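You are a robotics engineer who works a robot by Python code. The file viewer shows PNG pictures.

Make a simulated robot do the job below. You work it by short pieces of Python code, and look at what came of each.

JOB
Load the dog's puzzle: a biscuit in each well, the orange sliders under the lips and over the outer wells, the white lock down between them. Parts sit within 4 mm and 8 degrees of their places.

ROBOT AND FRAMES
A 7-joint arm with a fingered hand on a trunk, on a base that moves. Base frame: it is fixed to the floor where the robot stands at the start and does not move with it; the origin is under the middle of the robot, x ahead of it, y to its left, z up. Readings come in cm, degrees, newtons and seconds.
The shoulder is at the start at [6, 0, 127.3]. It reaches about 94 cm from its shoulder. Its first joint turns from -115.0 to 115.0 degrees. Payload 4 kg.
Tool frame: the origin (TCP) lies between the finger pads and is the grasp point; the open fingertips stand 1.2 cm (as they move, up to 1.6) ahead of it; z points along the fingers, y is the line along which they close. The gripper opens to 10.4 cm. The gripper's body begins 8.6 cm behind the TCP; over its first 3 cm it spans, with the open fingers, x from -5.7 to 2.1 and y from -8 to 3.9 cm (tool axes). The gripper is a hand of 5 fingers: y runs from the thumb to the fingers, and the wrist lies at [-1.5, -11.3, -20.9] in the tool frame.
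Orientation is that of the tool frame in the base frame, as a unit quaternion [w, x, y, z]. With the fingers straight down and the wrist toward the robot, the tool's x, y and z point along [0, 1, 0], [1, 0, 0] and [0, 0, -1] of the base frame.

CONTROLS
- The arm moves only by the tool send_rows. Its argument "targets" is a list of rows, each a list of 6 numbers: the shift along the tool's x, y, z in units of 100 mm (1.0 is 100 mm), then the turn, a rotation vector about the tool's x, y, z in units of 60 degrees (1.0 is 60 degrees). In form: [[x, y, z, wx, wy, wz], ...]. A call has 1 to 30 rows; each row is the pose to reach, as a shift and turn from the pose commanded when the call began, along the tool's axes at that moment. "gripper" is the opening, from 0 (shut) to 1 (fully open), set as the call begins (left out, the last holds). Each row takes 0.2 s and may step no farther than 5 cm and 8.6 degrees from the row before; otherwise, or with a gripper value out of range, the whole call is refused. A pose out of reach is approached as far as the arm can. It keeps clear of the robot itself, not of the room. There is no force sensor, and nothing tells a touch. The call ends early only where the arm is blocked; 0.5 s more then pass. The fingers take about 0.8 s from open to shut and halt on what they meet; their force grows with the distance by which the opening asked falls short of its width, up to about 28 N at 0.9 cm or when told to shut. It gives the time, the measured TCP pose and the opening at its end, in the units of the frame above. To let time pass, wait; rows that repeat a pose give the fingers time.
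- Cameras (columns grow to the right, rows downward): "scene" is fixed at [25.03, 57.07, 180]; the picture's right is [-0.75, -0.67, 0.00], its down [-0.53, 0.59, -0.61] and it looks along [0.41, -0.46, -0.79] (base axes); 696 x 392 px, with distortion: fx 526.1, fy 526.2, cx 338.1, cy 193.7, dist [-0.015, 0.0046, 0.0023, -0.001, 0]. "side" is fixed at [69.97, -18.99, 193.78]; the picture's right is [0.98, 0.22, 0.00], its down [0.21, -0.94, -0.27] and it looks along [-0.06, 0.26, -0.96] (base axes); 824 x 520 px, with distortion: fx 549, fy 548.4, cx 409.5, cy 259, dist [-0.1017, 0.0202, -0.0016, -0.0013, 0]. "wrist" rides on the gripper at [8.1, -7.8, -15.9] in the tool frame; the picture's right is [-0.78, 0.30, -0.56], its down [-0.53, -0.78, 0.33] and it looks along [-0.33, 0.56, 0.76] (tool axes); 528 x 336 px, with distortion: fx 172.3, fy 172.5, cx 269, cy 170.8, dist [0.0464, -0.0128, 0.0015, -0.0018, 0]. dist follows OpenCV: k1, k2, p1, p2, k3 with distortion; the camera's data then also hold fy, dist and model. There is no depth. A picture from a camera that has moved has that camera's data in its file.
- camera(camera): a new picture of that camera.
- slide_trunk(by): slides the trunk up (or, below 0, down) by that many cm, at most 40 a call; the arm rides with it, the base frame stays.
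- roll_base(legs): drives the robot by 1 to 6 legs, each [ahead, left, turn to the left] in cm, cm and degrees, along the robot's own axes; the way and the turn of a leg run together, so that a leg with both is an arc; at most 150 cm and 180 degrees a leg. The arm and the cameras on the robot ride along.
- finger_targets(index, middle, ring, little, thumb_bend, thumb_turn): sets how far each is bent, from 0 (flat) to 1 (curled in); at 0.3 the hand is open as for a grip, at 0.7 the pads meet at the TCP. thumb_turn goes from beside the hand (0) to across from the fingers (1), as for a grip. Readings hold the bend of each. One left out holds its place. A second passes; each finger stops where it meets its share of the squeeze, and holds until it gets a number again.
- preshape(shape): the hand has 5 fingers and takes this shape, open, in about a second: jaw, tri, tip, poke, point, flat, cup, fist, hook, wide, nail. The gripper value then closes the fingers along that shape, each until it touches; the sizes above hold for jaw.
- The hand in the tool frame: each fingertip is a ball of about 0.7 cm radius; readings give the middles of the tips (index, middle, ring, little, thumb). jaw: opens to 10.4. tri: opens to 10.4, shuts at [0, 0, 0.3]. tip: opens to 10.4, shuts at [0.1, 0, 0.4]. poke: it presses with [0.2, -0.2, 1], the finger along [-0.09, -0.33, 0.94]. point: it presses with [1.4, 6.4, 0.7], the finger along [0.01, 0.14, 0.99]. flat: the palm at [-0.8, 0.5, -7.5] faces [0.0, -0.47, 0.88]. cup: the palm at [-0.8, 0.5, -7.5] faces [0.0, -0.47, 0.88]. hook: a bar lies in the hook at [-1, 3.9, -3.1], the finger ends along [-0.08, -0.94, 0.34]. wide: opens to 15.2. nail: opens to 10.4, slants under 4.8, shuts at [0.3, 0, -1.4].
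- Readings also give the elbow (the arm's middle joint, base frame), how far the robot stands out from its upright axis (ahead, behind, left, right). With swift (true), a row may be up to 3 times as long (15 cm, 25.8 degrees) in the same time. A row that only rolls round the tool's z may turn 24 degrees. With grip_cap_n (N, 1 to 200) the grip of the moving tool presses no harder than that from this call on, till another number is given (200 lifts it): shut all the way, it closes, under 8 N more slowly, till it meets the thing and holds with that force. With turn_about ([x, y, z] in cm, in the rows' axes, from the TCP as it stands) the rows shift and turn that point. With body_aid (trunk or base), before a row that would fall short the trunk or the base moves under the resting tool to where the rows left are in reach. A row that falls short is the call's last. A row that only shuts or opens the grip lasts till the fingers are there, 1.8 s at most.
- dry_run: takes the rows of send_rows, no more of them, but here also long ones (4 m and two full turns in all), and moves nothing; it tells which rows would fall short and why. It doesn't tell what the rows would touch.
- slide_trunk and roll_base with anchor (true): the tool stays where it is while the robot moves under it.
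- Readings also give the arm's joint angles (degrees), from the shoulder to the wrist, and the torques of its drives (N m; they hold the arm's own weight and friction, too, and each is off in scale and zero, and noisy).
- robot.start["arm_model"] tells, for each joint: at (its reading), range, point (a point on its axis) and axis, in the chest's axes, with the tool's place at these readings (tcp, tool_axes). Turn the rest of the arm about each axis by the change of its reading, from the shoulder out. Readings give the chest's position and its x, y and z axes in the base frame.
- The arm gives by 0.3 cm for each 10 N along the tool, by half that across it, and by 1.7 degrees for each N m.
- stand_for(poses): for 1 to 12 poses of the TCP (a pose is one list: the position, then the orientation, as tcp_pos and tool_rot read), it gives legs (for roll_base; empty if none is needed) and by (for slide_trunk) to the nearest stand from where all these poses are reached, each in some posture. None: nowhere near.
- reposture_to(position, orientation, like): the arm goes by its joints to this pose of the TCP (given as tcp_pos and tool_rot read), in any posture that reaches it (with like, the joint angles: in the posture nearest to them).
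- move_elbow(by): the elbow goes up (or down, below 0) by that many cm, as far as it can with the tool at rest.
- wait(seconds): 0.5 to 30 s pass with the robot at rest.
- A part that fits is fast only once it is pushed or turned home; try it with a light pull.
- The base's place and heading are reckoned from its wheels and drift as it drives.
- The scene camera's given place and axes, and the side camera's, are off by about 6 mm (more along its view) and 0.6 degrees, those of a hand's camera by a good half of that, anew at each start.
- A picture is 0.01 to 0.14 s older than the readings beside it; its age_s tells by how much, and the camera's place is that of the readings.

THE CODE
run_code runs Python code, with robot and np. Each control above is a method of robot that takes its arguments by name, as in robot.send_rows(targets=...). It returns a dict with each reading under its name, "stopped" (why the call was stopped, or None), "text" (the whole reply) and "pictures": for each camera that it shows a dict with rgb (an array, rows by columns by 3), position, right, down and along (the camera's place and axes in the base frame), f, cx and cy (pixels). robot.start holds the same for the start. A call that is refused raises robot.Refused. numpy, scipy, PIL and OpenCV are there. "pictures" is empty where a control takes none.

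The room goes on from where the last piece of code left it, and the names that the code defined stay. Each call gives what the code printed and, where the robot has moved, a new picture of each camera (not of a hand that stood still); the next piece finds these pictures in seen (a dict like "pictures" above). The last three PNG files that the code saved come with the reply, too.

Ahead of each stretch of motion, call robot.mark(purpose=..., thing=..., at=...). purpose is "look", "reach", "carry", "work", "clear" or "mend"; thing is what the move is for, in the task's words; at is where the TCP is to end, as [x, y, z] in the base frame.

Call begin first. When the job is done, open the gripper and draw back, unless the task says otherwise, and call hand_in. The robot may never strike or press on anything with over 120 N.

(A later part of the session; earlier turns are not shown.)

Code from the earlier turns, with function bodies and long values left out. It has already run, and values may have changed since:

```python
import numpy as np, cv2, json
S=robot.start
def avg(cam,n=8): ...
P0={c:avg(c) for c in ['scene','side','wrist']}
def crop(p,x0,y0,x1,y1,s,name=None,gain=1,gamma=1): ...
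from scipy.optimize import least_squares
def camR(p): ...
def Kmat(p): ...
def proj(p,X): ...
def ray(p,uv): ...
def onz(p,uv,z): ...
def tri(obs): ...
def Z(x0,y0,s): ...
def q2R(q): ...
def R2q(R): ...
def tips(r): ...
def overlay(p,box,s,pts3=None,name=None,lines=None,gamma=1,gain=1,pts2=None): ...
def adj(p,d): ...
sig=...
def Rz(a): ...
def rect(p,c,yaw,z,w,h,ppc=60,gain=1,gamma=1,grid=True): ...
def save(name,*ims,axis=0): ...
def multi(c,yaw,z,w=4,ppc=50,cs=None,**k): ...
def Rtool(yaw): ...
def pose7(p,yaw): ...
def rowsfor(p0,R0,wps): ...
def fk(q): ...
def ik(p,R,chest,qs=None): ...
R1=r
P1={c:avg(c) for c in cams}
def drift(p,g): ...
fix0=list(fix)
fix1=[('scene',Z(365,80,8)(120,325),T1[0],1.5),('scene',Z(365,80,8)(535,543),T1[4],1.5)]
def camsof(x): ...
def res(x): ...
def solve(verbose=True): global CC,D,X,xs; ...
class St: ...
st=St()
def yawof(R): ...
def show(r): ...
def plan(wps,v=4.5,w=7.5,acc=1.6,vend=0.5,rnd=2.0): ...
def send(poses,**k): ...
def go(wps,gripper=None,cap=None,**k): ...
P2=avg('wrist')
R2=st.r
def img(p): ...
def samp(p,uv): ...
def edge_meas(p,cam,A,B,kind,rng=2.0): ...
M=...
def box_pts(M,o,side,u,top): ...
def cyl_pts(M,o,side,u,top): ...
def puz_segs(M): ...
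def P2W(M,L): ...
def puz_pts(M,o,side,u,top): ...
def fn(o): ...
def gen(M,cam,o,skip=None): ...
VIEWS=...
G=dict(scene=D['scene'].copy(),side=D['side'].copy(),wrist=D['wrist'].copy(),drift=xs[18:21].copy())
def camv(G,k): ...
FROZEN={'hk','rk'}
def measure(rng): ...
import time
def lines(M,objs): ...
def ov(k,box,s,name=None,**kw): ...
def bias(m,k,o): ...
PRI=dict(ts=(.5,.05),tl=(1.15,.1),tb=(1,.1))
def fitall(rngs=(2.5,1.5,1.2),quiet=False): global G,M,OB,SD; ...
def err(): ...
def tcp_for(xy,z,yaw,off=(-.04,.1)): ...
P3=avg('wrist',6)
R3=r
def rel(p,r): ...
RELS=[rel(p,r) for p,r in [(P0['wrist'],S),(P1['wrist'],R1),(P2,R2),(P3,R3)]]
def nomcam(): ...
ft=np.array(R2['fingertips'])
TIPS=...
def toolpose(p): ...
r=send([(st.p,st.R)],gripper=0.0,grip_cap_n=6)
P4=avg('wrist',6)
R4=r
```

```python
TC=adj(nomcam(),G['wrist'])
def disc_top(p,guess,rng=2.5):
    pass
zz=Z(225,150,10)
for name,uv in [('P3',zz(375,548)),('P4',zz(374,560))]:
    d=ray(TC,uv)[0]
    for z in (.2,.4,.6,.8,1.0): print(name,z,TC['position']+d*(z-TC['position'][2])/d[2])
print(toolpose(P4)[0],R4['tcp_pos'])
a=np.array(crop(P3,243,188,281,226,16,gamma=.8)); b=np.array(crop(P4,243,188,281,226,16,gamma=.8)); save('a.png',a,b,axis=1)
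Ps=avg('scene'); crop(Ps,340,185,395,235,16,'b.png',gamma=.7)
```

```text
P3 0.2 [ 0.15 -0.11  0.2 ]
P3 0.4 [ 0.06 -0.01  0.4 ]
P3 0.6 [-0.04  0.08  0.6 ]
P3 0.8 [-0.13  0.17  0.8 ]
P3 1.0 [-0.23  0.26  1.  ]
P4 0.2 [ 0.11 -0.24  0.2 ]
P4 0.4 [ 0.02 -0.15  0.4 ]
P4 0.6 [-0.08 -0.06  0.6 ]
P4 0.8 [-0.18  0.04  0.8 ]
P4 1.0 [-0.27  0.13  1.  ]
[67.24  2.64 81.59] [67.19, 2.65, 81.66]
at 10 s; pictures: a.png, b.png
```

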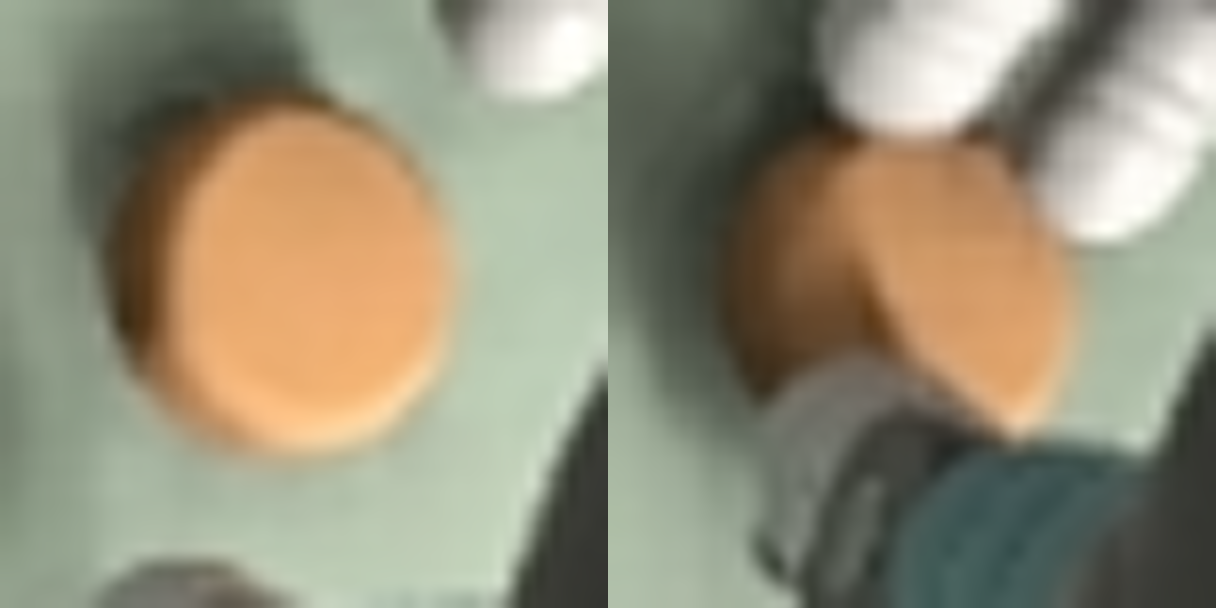

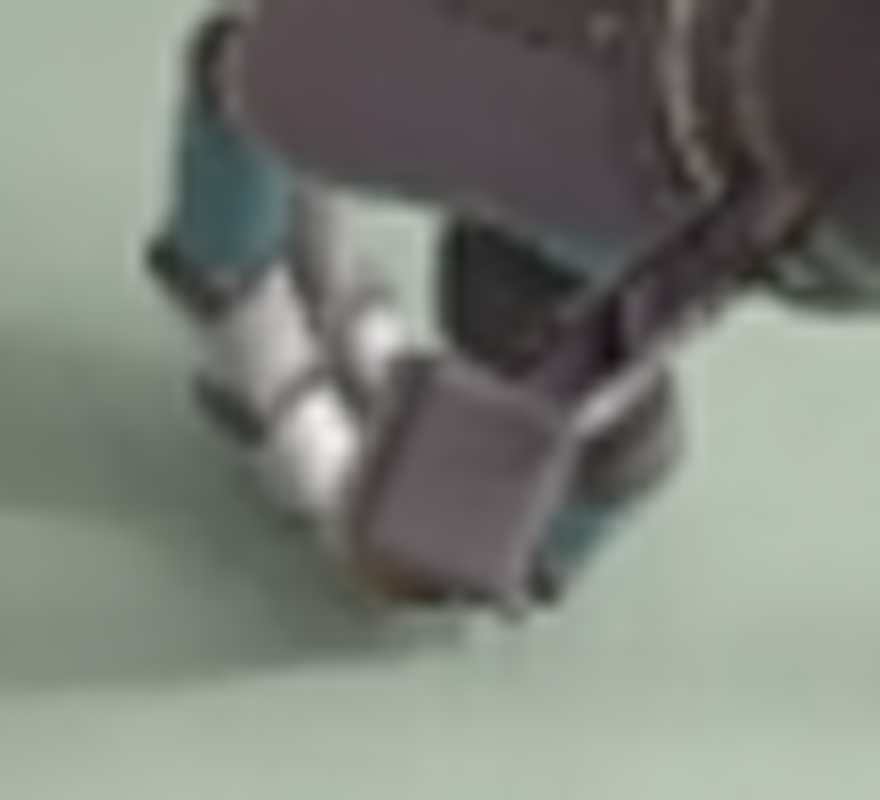

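```python
robot.mark(purpose='mend',thing='first biscuit',at=[67.2,2.6,81.2])
p=st.p.copy()
r=send([(p,st.R),(p+[-.05,0,-.25],st.R),(p+[-.1,0,-.55],st.R)],gripper=0.34)
P5=avg('wrist',6); R5=r; print(toolpose(P5)[0])
crop(P5,225,150,315,255,10,'a.png',gamma=.8);
```

```text
t 11.2 stopped None tcp [66.99, 2.73, 81.11] yaw -6.49 tilt [-0.07  0.25] err [-0.22  0.13  0.19] gap 3.6 bend [0.56, 0.57, 0.95, 0.96, 0.55, 1.0]
 tips [[0.82, 2.38, 0.44], [-0.79, 2.45, 0.39], [-2.57, -0.79, -5.44], [-3.6, -0.81, -6.26], [0.03, -2.52, 0.39]] 
 q [18.5, 75.6, -14.3, 108.2, -29.4, -45.4, 17.8] tau [0.68, -14.85, -1.52, 1.62, 0.01, -0.13, -0.25] chest [22.63, 20.11, 127.35] elbow [60.47, 9.52, 135.97]
[67.15  2.66 81.16]
at 11 s; pictures: scene, wrist, side, a.png
```

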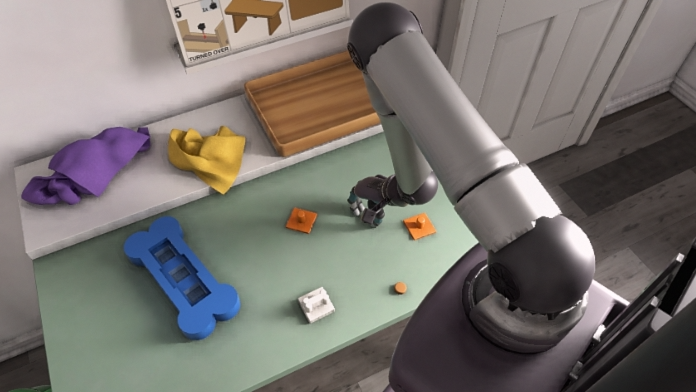

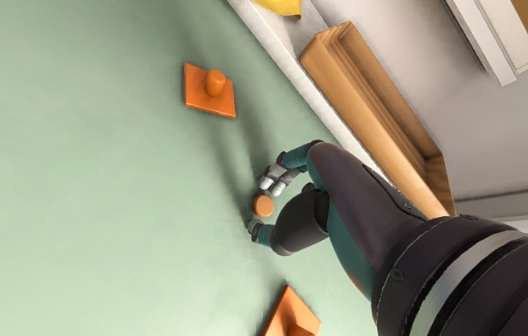

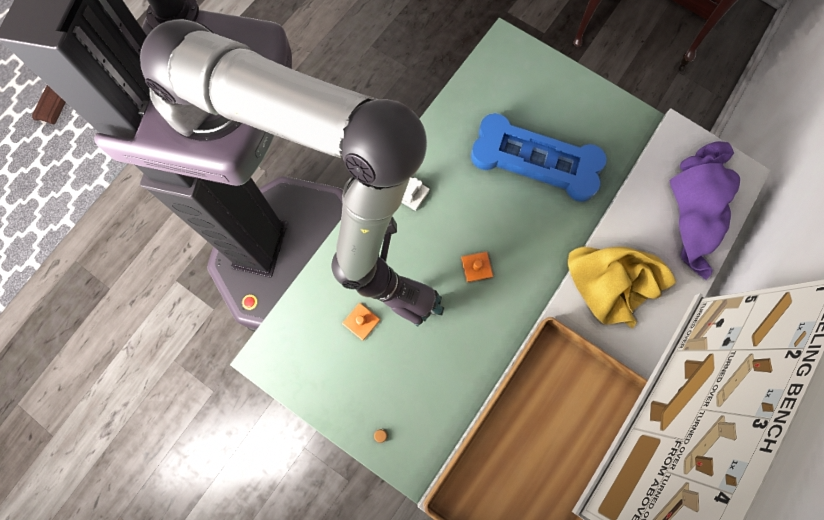

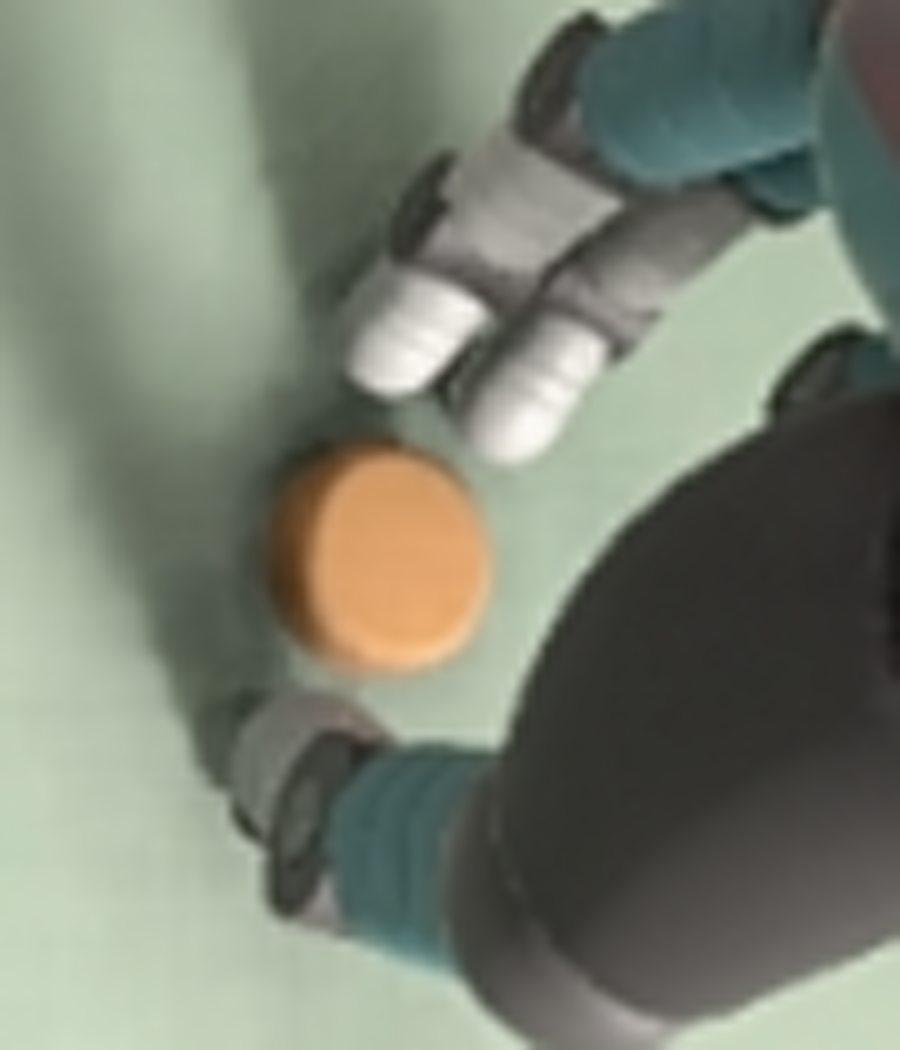

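```python
r=send([(st.p,st.R)],gripper=0.0,grip_cap_n=6)
P6=avg('wrist',6); R6=r; print(toolpose(P6)[0])
overlay(TC|{'f32':P6['f32']},(225,150,315,255),10,np.array(r['fingertips']),'a.png',gamma=.8);
```

```text
t 12.7 stopped None tcp [67.0, 2.79, 81.05] yaw -6.48 tilt [-0.23  0.26] err [-0.21  0.19  0.13] gap 1.91 bend [0.64, 0.64, 0.97, 0.98, 0.61, 1.0]
 tips [[0.79, 1.35, 0.48], [-0.9, 1.64, 0.42], [-2.42, -0.69, -5.77], [-3.54, -0.82, -6.44], [0.07, -1.89, 0.3]] 
 q [18.4, 75.6, -14.3, 108.2, -29.4, -45.2, 17.9] tau [0.22, -14.58, -1.14, 0.56, 0.05, -0.15, -0.13] chest [22.56, 20.18, 127.36] elbow [60.47, 9.52, 135.97]
[67.1  2.7 81.2]
at 13 s; pictures: scene, wrist, side, a.png
```

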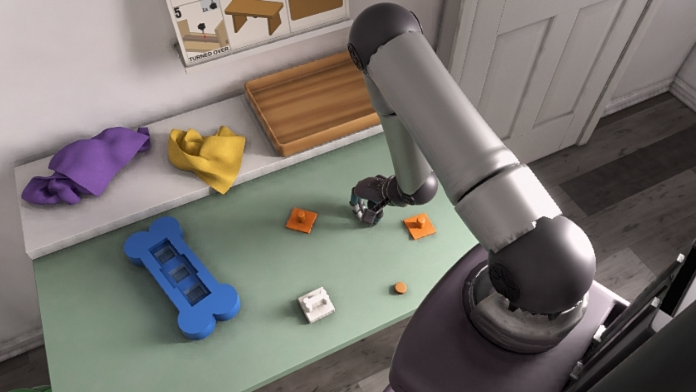

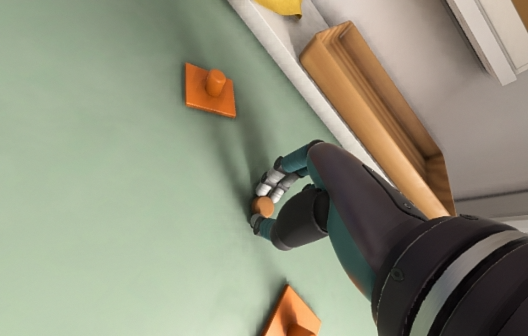

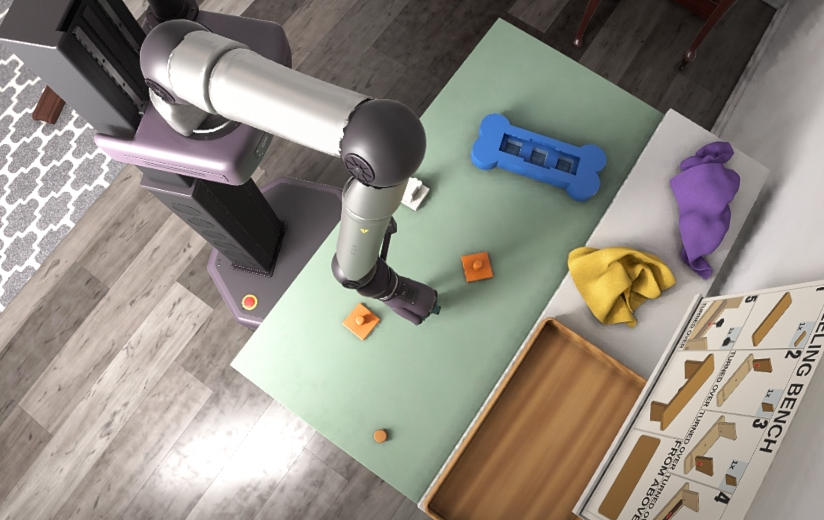

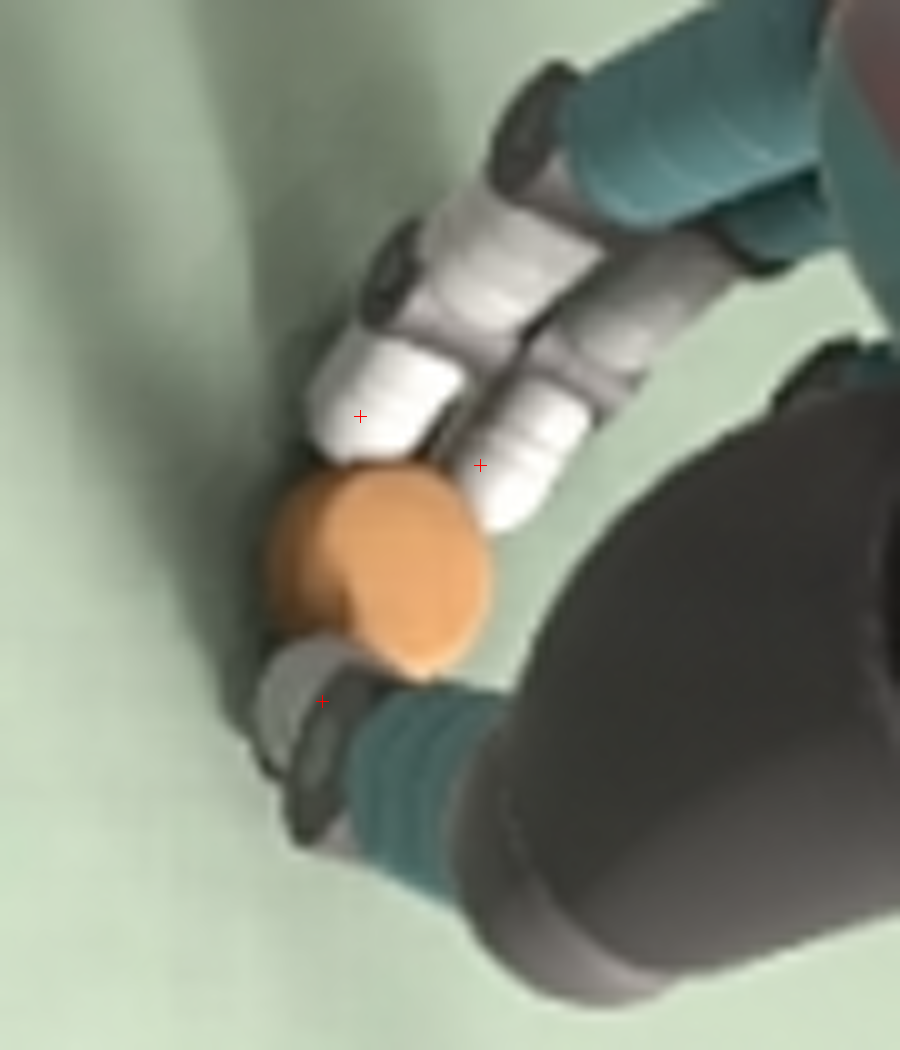

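```python
robot.mark(purpose='carry',thing='first biscuit to the far well',at=[92.0,39.8,84.0])
p=st.p.copy()
r=send([(p+[0,0,h],st.R) for h in(.5,1.3,2.3,3.5,4.6,5.3)])
P7=avg('wrist',6); R7=r; print(toolpose(P7)[0])
overlay(TC|{'f32':P7['f32']},(225,150,315,255),10,np.array(r['fingertips']),'a.png',gamma=.8);
```

```text
t 14.6 stopped None tcp [67.01, 2.72, 86.33] yaw -6.48 tilt [-0.23  0.26] err [-0.2   0.12  0.11] gap 1.59 bend [0.64, 0.63, 1.0, 1.0, 0.62, 1.0]
 tips [[0.96, 1.39, 0.4], [-0.86, 1.53, 0.4], [-2.48, -0.41, -6.55], [-3.69, -0.49, -7.04], [0.07, -1.89, 0.3]] 
 q [18.6, 66.4, -14.6, 114.1, -32.9, -42.5, 19.4] tau [0.88, -16.58, -1.66, 0.7, 0.05, -0.67, -0.15] chest [22.58, 20.07, 127.38] elbow [58.8, 10.08, 141.25]
[67.11  2.65 86.34]
at 15 s; pictures: scene, wrist, side, a.png
```

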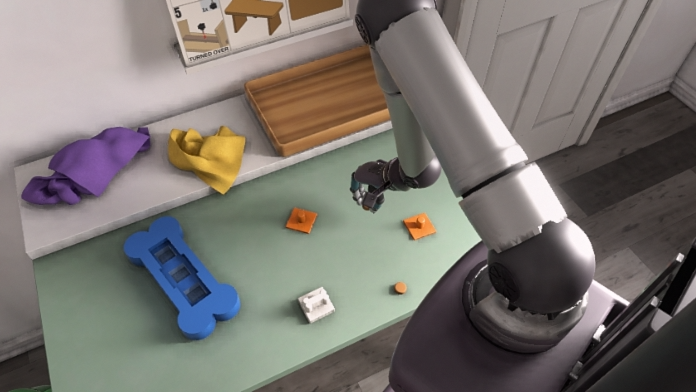

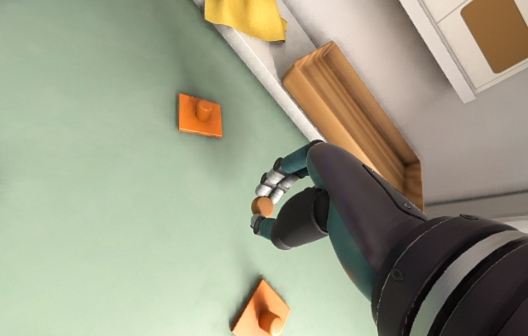

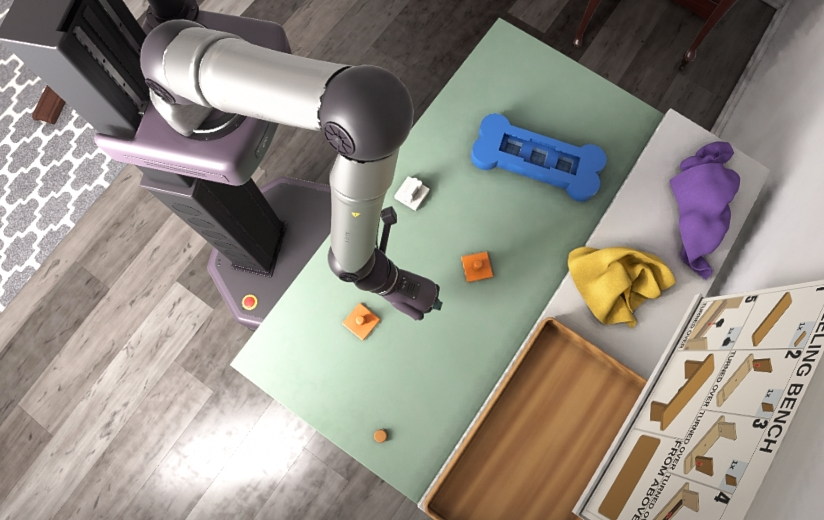

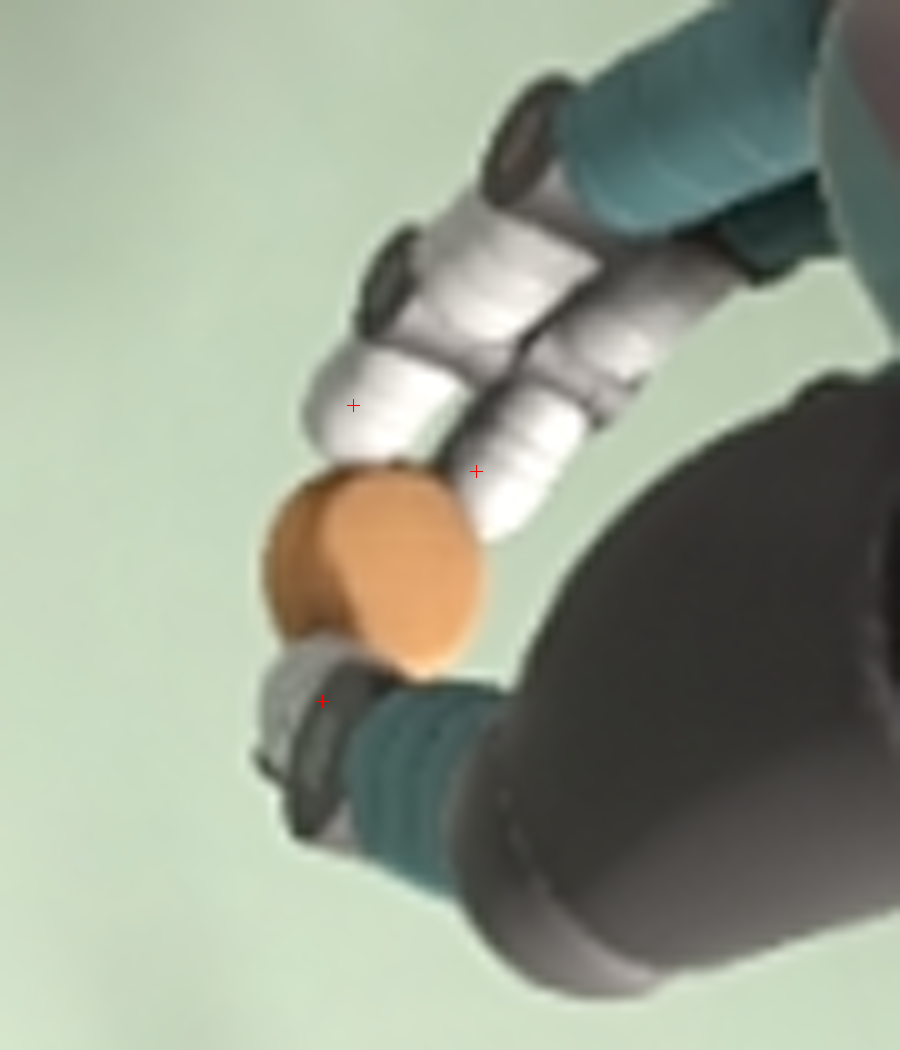

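```python
RELS+=[rel(P4,R4),rel(P5,R5),rel(P6,R6),rel(P7,R7)]
PY=M['pt']
wf=P2W(M,[5.85,0,0]); print(wf)
r=go([(st.p+[1,1.5,2],PY),([wf[0]-2,wf[1]-3,88.6],PY),([wf[0],wf[1],86.6],PY)],v=4.2)
P8=avg('wrist'); R8=r; print(toolpose(P8)[0])
overlay(adj(P8,G['wrist']),(150,150,330,336),6,None,'a.png',gamma=.8,lines=lines(M,['p']));
```

```text
[91.89 39.85 83.95]
t 19.0 stopped None tcp [91.88, 39.95, 86.58] yaw -6.65 tilt [-0.01 -0.16] err [-0.01  0.1  -0.02] gap 0.0 bend [0.7, 0.71, 0.96, 0.97, 0.7, 1.0]
 tips [[0.91, 0.35, 0.36], [-0.91, 0.22, 0.42], [-2.5, -0.64, -5.67], [-3.6, -0.83, -6.3], [0.04, -0.53, 0.31]] 
 q [-36.4, 80.4, -28.1, 66.1, 19.7, 6.9, 26.1] tau [0.77, -21.85, -4.4, -2.83, -0.1, -0.57, -0.15] chest [22.63, 20.34, 127.37] elbow [56.29, 40.56, 133.14]
[91.59 39.86 86.59]
at 19 s; pictures: scene, wrist, side, a.png
```

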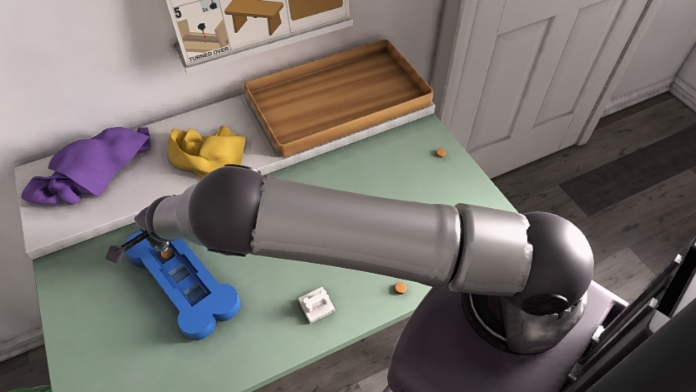

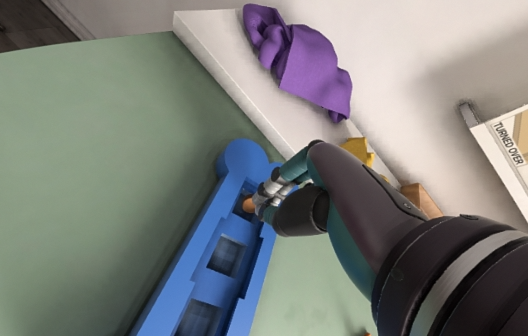

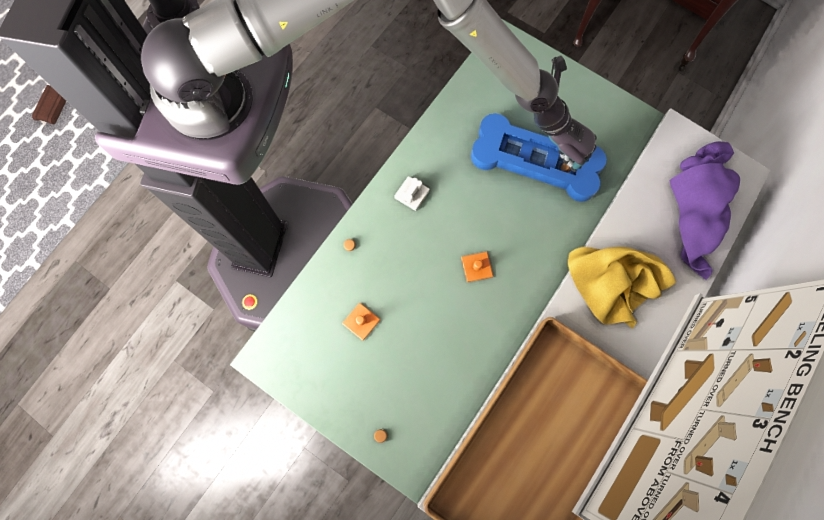

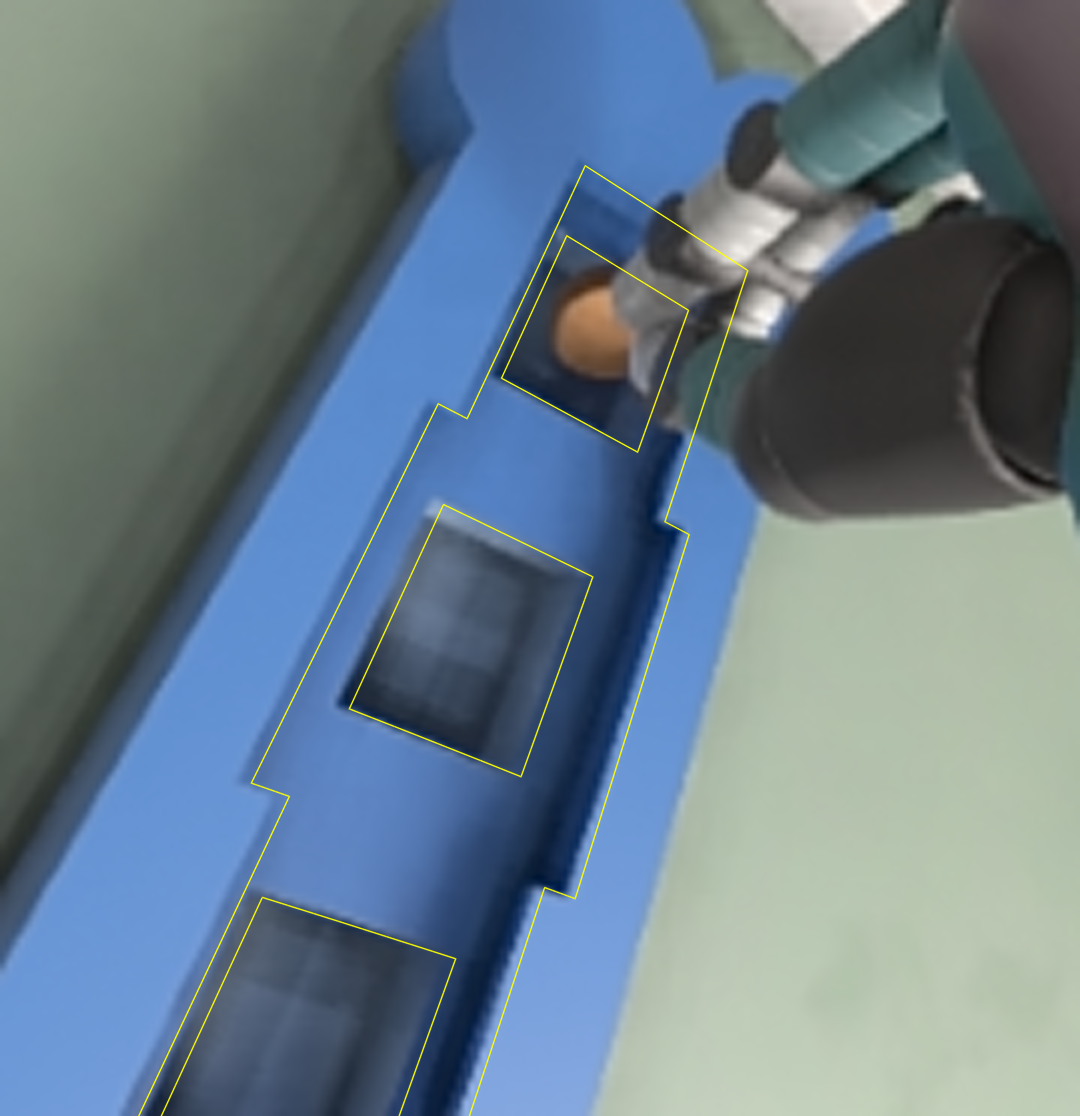

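```python
Ps=avg('scene'); Pd=avg('side')
crop(P8,225,175,285,235,16,'a.png',gamma=.7)
a=np.array(crop(Ps,145,230,195,280,14,gamma=.7)); b=np.array(crop(Pd,542,140,592,190,14,gamma=.7)); save('b.png',a,b,axis=1)
def fixcam(p,t): return drift(adj(p,G[t]),G['drift'])
cw=adj(P8,G['wrist']); cs=fixcam(Ps,'scene'); cd=fixcam(Pd,'side')
save('c.png',*[np.concatenate([rect(c,P2W(M,[5.9,0,0]),PY,z,3,3,60,gamma=.7) for c in(cw,cs,cd)],1) for z in (82.9,82.1)])
```

```text
at 19 s; pictures: a.png, b.png, c.png
```

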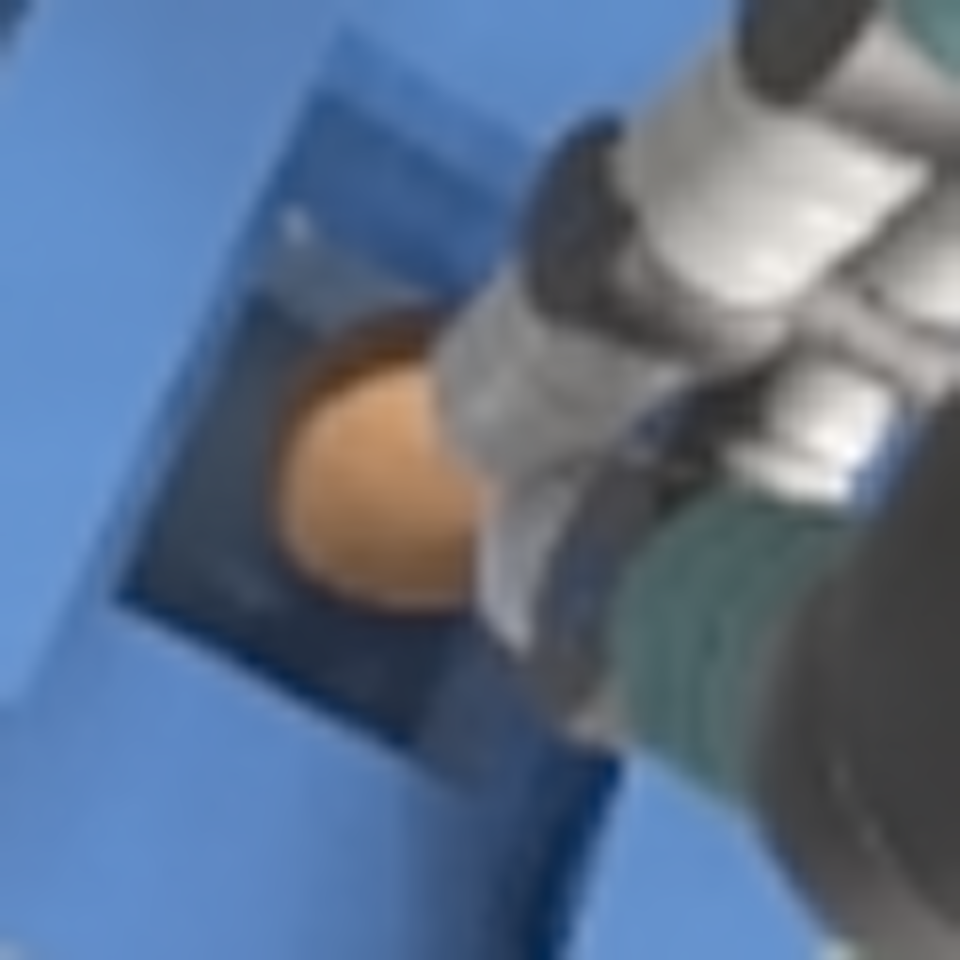

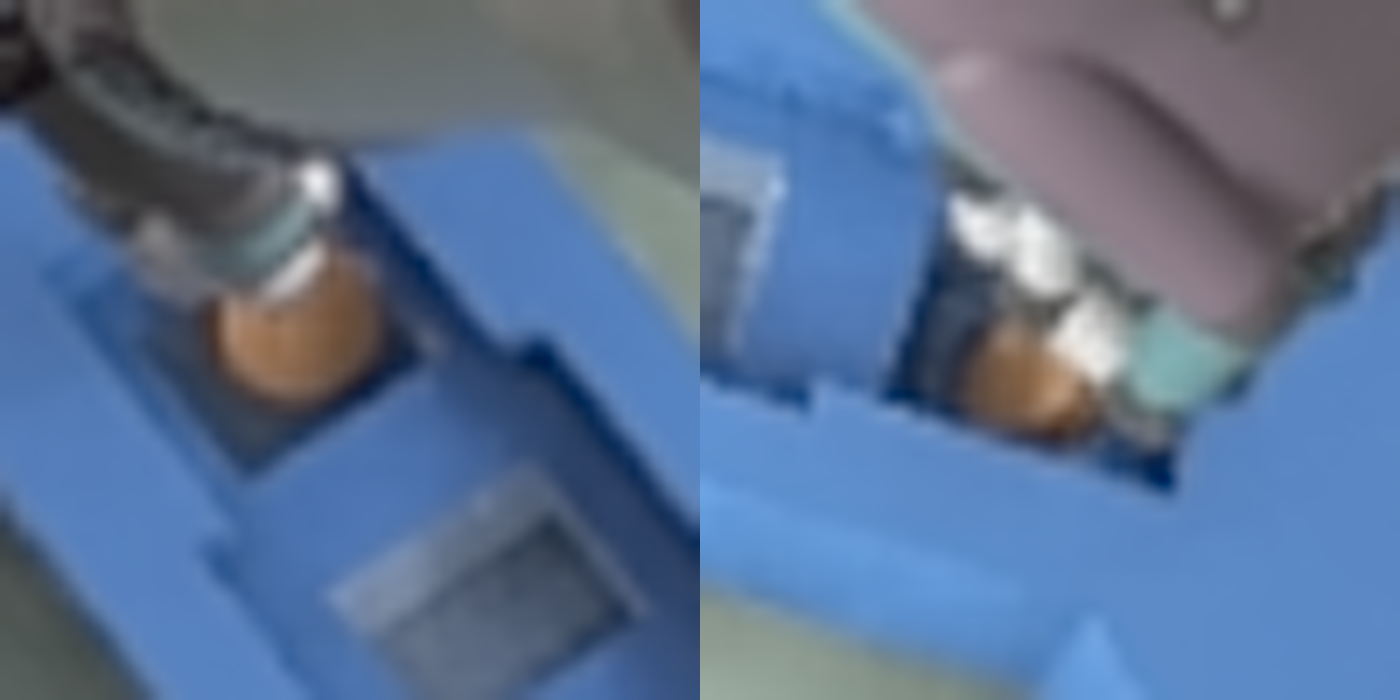

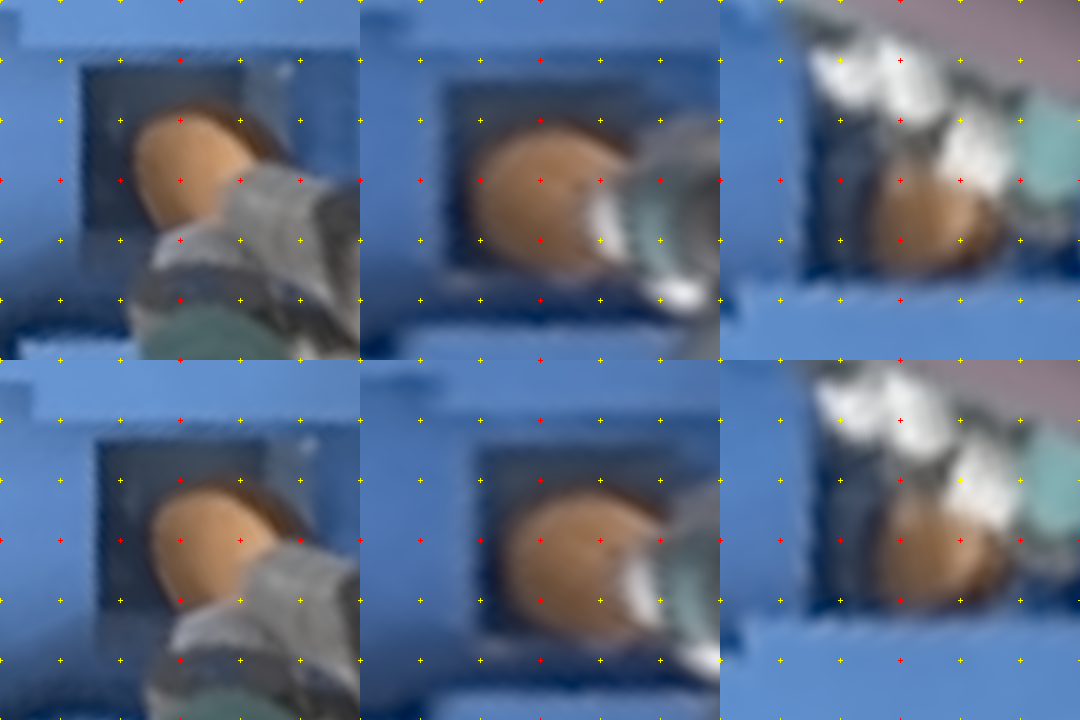

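```python
import inspect
VN=[.08]*3+[np.radians(.12)]*3
def fitall(rngs=(2.5,1.5,1.2),quiet=False):
    global M,G,OB,SD
    for k,v in VIEWS.items():
        if v['typ'][0]=='w': G.setdefault(k,np.zeros(6))
    mk=[k for k in M if k not in FROZEN]; gk=list(G); sz=[len(G[k]) for k in gk]; M0=dict(M)
    def unp(x):
        m=dict(M0); m.update(zip(mk,x[:len(mk)])); g=dict(zip(gk,np.split(x[len(mk):],np.cumsum(sz)[:-1]))); return m,g
    def rs(x):
        m,g=unp(x); C={k:camv(g,k) for k in VIEWS}; r=[]
        for k,o,side,u,top,me,n in OB: r.append((((proj(C[k],fn(o)(m,o,side,u,top))-me)*n).sum(1)-bias(m,k,o))/.5)
        for k in gk: r.append(g[k]/(sig[k] if k in sig else [1,1,1] if k=='drift' else VN))
        for k,uv,Y,s in TIPS: r.append((proj(adj(VIEWS[k]['p'],g['wrist']),Y)[0]-uv)/s)
        for c,uv,Y,s in fix0[:4]: r.append((proj(adj(P0[c],g[c]),Y)[0]-uv)/s)
        for c,uv,Y,s in fix1: r.append((proj(C[c],Y)[0]-uv)/s)
        r.append([(m[k]-a)/b for k,(a,b) in PRI.items()]); r.append([(m[k]-M0[k])/5 for k in mk])
        return np.concatenate(r)
    for rng in rngs:
        OB=measure(rng); x=np.r_[[M[k] for k in mk],np.concatenate([G[k] for k in gk])]
        sol=least_squares(rs,x,loss='soft_l1',f_scale=1,x_scale='jac',max_nfev=10); M,G=unp(sol.x)
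    SD=dict(zip(mk,np.sqrt(np.diag(np.linalg.inv(sol.jac.T@sol.jac)))))
    print(' '.join('%s=%.2f(%.2f)'%(k,M[k],SD[k]) for k in mk))
    for k in gk: print(k,G[k][:3],np.degrees(G[k][3:]),end='; ')
    print()
    for k in VIEWS:
        print(k,[(o,len(u),round(float(np.std(((proj(camv(G,k),fn(o)(M,o,side,u,top))-me)*n).sum(1))),2)) for kk,o,side,u,top,me,n in OB if kk==k])
    for k,uv,Y,s in TIPS: print('tip',k,proj(adj(VIEWS[k]['p'],G['wrist']),Y)[0]-uv,end='; ')
def meanview(p,r):
    """wrist picture with its pose averaged with the TCP reading"""
    n=nomcam(); R=q2R(r['tool_rot']); q=dict(p)
    q['position']=(p['position']+np.array(r['tcp_pos'])+R@n['position'])/2
    Rm=(camR(p)+camR(n)@R.T)/2; q['right'],q['down'],q['along']=Rm; return q
RELS.append(rel(P8,R8)); VIEWS['tool']['p']=nomcam()
print(np.array([x[0] for x in RELS]))
def polymask(poly):
    poly=np.array(poly,np.float32)
    return lambda o,A,m: np.array([cv2.pointPolygonTest(poly,(float(a),float(b)),False)<0 for a,b in m])
HAND=[(246,196),(252,186),(275,160),(320,130),(528,200),(528,336),(370,336),(330,240),(272,240),(262,226),(240,216),(238,200)]
for k,p,r in[('w1',P1['wrist'],R1),('w2',P2,R2),('w3',P3,R3)]: VIEWS[k]['p']=meanview(p,r)
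VIEWS['w5']=dict(p=meanview(P5,R5),typ='w',objs=['s1','s2'])
VIEWS['w7']=dict(p=meanview(P7,R7),typ='w',objs=['s1','s2'])
VIEWS['w8']=dict(p=meanview(P8,R8),typ='w',objs=['p'],mask=polymask(HAND))
PRI['zt']=(80.2,.12)
t0=time.time(); fitall((3.5,2,1.3)); print(time.time()-t0)
ov('w8',(150,150,330,336),6,'a.png',gamma=.8);
```

```text
[[  8.21  -7.86 -15.78]
 [  8.28  -7.84 -15.94]
 [  8.26  -7.97 -15.79]
 [  8.23  -7.86 -15.86]
 [  8.3   -7.85 -15.74]
 [  8.25  -7.71 -15.87]
 [  8.22  -7.76 -15.97]
 [  8.23  -7.76 -15.84]
 [  8.13  -8.09 -15.86]]
zt=80.33(0.13) ts=0.26(0.05) tb=0.68(0.05) rb=1.22(0.02) tl=1.13(0.08) hp=3.31(0.07) s1x=77.76(0.09) s1y=13.11(0.10) s1t=24.41(0.27) s1a=2.94(0.03) s1b=2.87(0.02) s2x=56.56(0.09) s2y=-3.70(0.11) s2t=-26.13(0.28) s2a=2.89(0.02) s2b=2.85(0.02) lkx=60.56(0.09) lky=26.18(0.11) lkt=-20.12(0.59) lka=2.86(0.03) lkb=2.83(0.06) b1x=50.11(0.09) b1y=11.69(0.11) b2x=67.33(0.08) b2y=2.54(0.10) b3x=65.82(0.11) b3y=-25.21(0.12) px=86.27(0.11) py=40.65(0.11) pt=-6.64(0.15) cl=8.88(0.04) cw=2.32(0.01) gl=3.04(0.03) gw=2.94(0.02) cd=1.03(0.03) ww=1.73(0.01) wp=5.99(0.02) bw=0.30(0.10) bf=0.19(0.08)
scene [-0.48  0.33 -0.59] [-0.49 -0.29  0.09]; side [-0.27  0.05  0.25] [-0.37  0.17  0.07]; wrist [ 0.47 -0.05 -0.02] [ 0.16 -0.21 -0.14]; drift [0.16 0.24 0.09] []; w0 [ 0.02  0.03 -0.02] [-0.02  0.01 -0.02]; w1 [ 0.01  0.03 -0.06] [-0.04 -0.07 -0.06]; w2 [ 0.02 -0.05  0.05] [0.07 0.04 0.04]; tool [-0.  0. -0.] [-0. -0.  0.]; w3 [-0.05  0.   -0.02] [ 0.01 -0.06 -0.03]; w5 [ 0.02  0.01 -0.  ] [-0.01  0.02  0.01]; w7 [-0.07 -0.    0.09] [-0.01  0.    0.09]; w8 [ 0.02  0.02 -0.  ] [-0.01 -0.01 -0.02]; 
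scene [('p', 118, 0.32), ('s1', 23, 0.12), ('s2', 26, 0.09), ('lk', 9, 0.06), ('b1', 16, 0.24), ('b2', 16, 0.2), ('b3', 16, 0.14)]
side [('p', 85, 0.31), ('s1', 28, 0.3), ('s2', 28, 0.24), ('lk', 9, 0.05), ('b1', 16, 0.22), ('b2', 16, 0.21), ('b3', 16, 0.16)]
w0 [('s1', 24, 0.16), ('s2', 26, 0.22), ('b1', 16, 0.23), ('b2', 16, 0.2), ('b3', 16, 0.2), ('lk', 7, 0.06)]
w1 [('p', 75, 0.18), ('s1', 26, 0.16), ('s2', 28, 0.19), ('lk', 9, 0.07), ('b1', 16, 0.32), ('b2', 16, 0.19)]
w2 [('s1', 24, 0.08), ('s2', 15, 0.1), ('b2', 16, 0.24)]
tool []
w3 [('s1', 24, 0.14), ('s2', 13, 0.11), ('b2', 16, 0.24)]
w5 [('s1', 24, 0.16), ('s2', 13, 0.1)]
w7 [('s1', 24, 0.09), ('s2', 15, 0.13)]
w8 [('p', 57, 0.16)]
tip tool [-0.57 -0.45]; tip tool [ 0.41 -0.09]; tip tool [0.45 0.42]; 13.643357515335083
at 19 s; pictures: a.png
```

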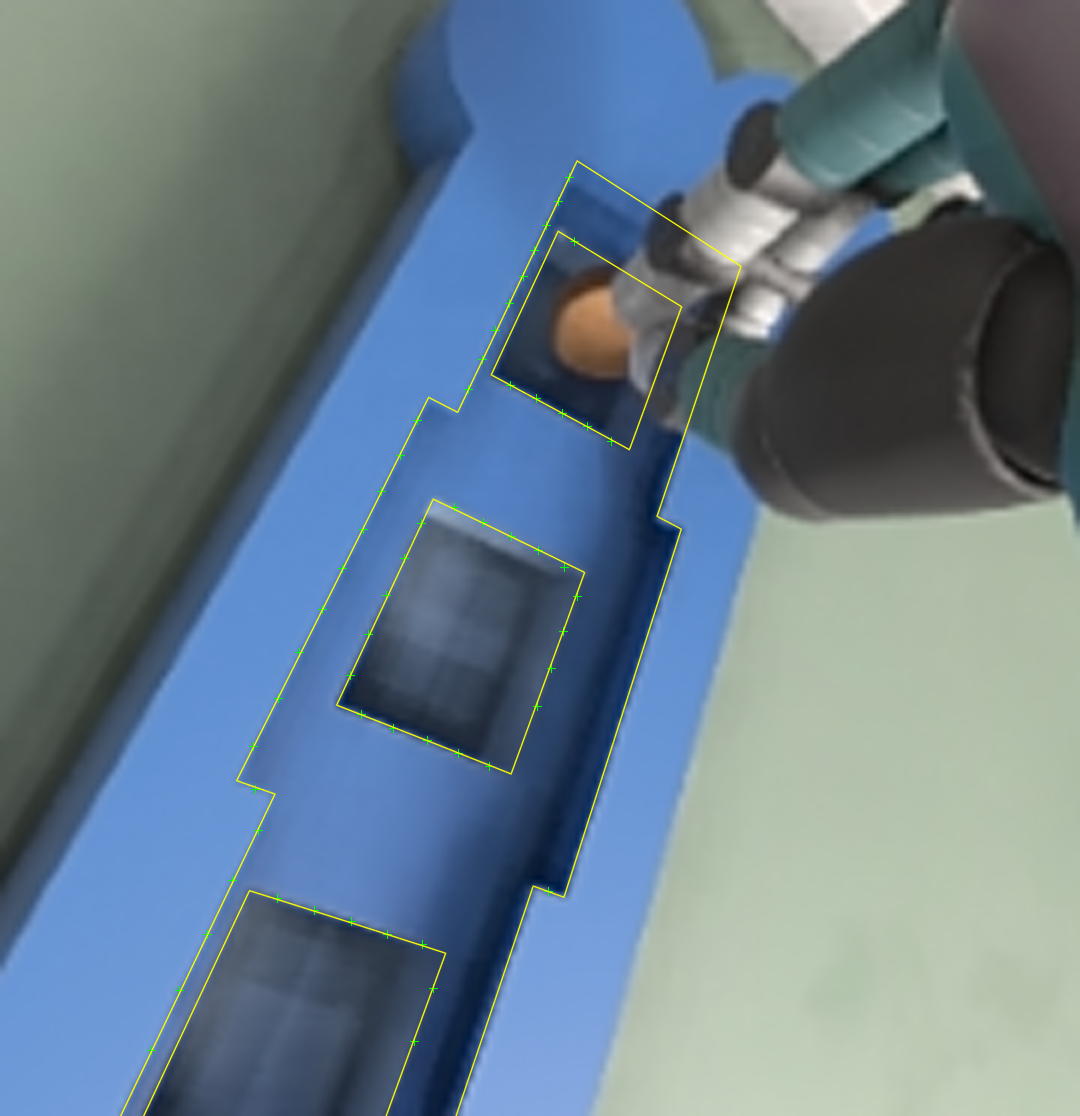

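```python
def disc3(x,top,r=1.22,t=.75,n=48):
    c=x[:3]; N=np.array([x[3],x[4],1.]); N/=np.linalg.norm(N); a=np.cross([0,1,0],N); a/=np.linalg.norm(a); b=np.cross(N,a); u=np.linspace(0,2*np.pi,n)
    return P2W(M,c+N*(top-.5)*t+r*(np.outer(np.cos(u),a)+np.outer(np.sin(u),b)))
def pdist(poly,uv):
    h=cv2.convexHull(poly.astype(np.float32)); return np.array([cv2.pointPolygonTest(h,(float(a),float(b)),True) for a,b in uv])
cw=camv(G,'w8'); cs=fixcam(Ps,'scene'); cd=fixcam(Pd,'side')
z1=Z(225,175,16); z2=Z(145,230,14); z3=Z(542,140,14)
ob=[(cw,'top',[z1(*a) for a in[(280,490),(300,560),(370,607),(450,610),(295,430),(340,380),(420,355)]]),
    (cw,'sil',[z1(*a) for a in[(272,430),(320,352),(400,312)]]),
    (cs,'sil',[z2(*a) for a in[(210,320),(238,382),(290,410),(350,392),(387,340),(380,280),(345,245)]]),
    (cd,'sil',[z3(a-700,b) for a,b in[(960,385),(980,420),(1075,436),(1100,405),(975,345),(1020,316)]])]
def f(x):
    return np.concatenate([pdist(proj(c,disc3(x,1) if k=='top' else np.r_[disc3(x,1),disc3(x,0)]),uv) for c,k,uv in ob])
for x0 in ([6.3,-.3,-1.8,-.8,0],[6.3,-.3,-2.2,0,0]):
    s=least_squares(f,x0,diff_step=None,jac=lambda x:np.array([(f(x+d)-f(x-d))/.04 for d in np.eye(5)*.02]).T)
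    print(s.x,s.cost,np.degrees(np.arctan(np.hypot(*s.x[3:]))))
xb=s.x; L=[disc3(xb,1),disc3(xb,0)]
Lp=(np.concatenate(L)-P2W(M,[0,0,0]))@Rz(M['pt']); print(Lp.min(0),Lp.max(0))
save('a.png',overlay(cw,(230,180,270,220),12,None,lines=L+lines(M,['p']),gamma=.7),overlay(cs,(148,234,188,274),12,None,lines=L+lines(M,['p']),gamma=.7),overlay(cd,(546,146,586,186),12,None,lines=L+lines(M,['p']),gamma=.7),axis=1)
```

```text
[ 6.61 -0.39 -1.46 -1.12  0.07] 1.8845028438949005 48.359785865945234
[ 6.61 -0.39 -1.46 -1.12  0.07] 1.8845231265878042 48.346179758413875
[ 5.52 -1.62 -2.62] [ 7.71  0.85 -0.3 ]
at 19 s; pictures: a.png
```

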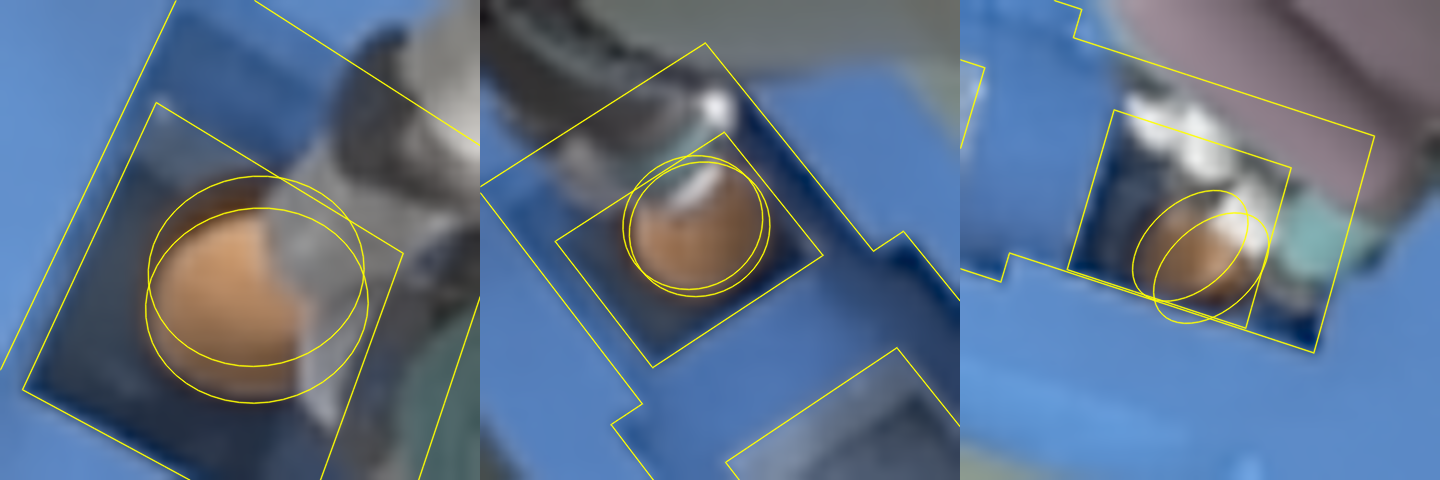

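```python
PY=M['pt']
def W2P(M,X): return (np.asarray(X,float)-P2W(M,[0,0,0]))@Rz(M['pt'])
robot.mark(purpose='mend',thing='leaning biscuit in the far well',at=[float(v) for v in P2W(M,[7.4,-.6,-.2])])
r=robot.preshape(shape='poke'); st.r=r; show(r)
ball=np.array(r['fingertips'][0]); print(ball)
def tcp_ball(L,ball,yaw=None): return P2W(M,L)-Rtool(PY if yaw is None else yaw)@ball
t=tcp_ball([8.05,-.35,.9],ball); print(t)
r=go([(t,PY)],v=1.5,vend=.3)
P9=avg('wrist'); R9=r; print(toolpose(P9)[0], W2P(M,tips(r)[0]))
crop(P9,220,165,300,245,12,'a.png',gamma=.7);
```

```text
t 20.6 stopped None tcp [91.86, 39.95, 86.58] yaw -6.57 tilt [-0.09 -0.24] err [-0.03  0.1  -0.02] gap 0.0 bend [0.67, 0.9, 0.91, 0.93, 1.0, 0.94]
 tips [[0.24, 0.63, 0.49], [-0.9, -0.31, -4.21], [-2.48, -0.64, -4.91], [-3.83, -0.95, -5.63], [0.99, 0.23, -3.92]] 
 q [-36.4, 80.4, -28.1, 66.1, 19.7, 6.9, 26.1] tau [0.58, -21.37, -4.11, -3.26, -0.09, -0.53, -0.21] chest [22.63, 20.34, 127.37] elbow [56.15, 40.53, 133.52]
[0.24 0.63 0.49]
[93.58 39.2  85.02]
t 21.7 stopped None tcp [93.43, 39.27, 85.04] yaw -6.57 tilt [-0.09 -0.24] err [-0.15  0.07  0.02] gap 0.0 bend [0.71, 0.93, 0.95, 0.96, 1.0, 1.0]
 tips [[0.15, 0.21, 0.3], [-0.89, -0.23, -4.7], [-2.51, -0.66, -5.45], [-3.73, -0.89, -6.25], [0.49, -0.26, -4.12]] 
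 q [-34.1, 84.1, -28.2, 60.3, 19.6, 8.5, 26.1] tau [0.69, -21.17, -4.15, -3.25, -0.06, -0.59, -0.17] chest [22.65, 20.33, 127.37] elbow [57.45, 39.67, 131.07]
[93.48 39.28 85.07] [ 7.48 -0.39  1.11]
at 22 s; pictures: scene, wrist, side, a.png
```

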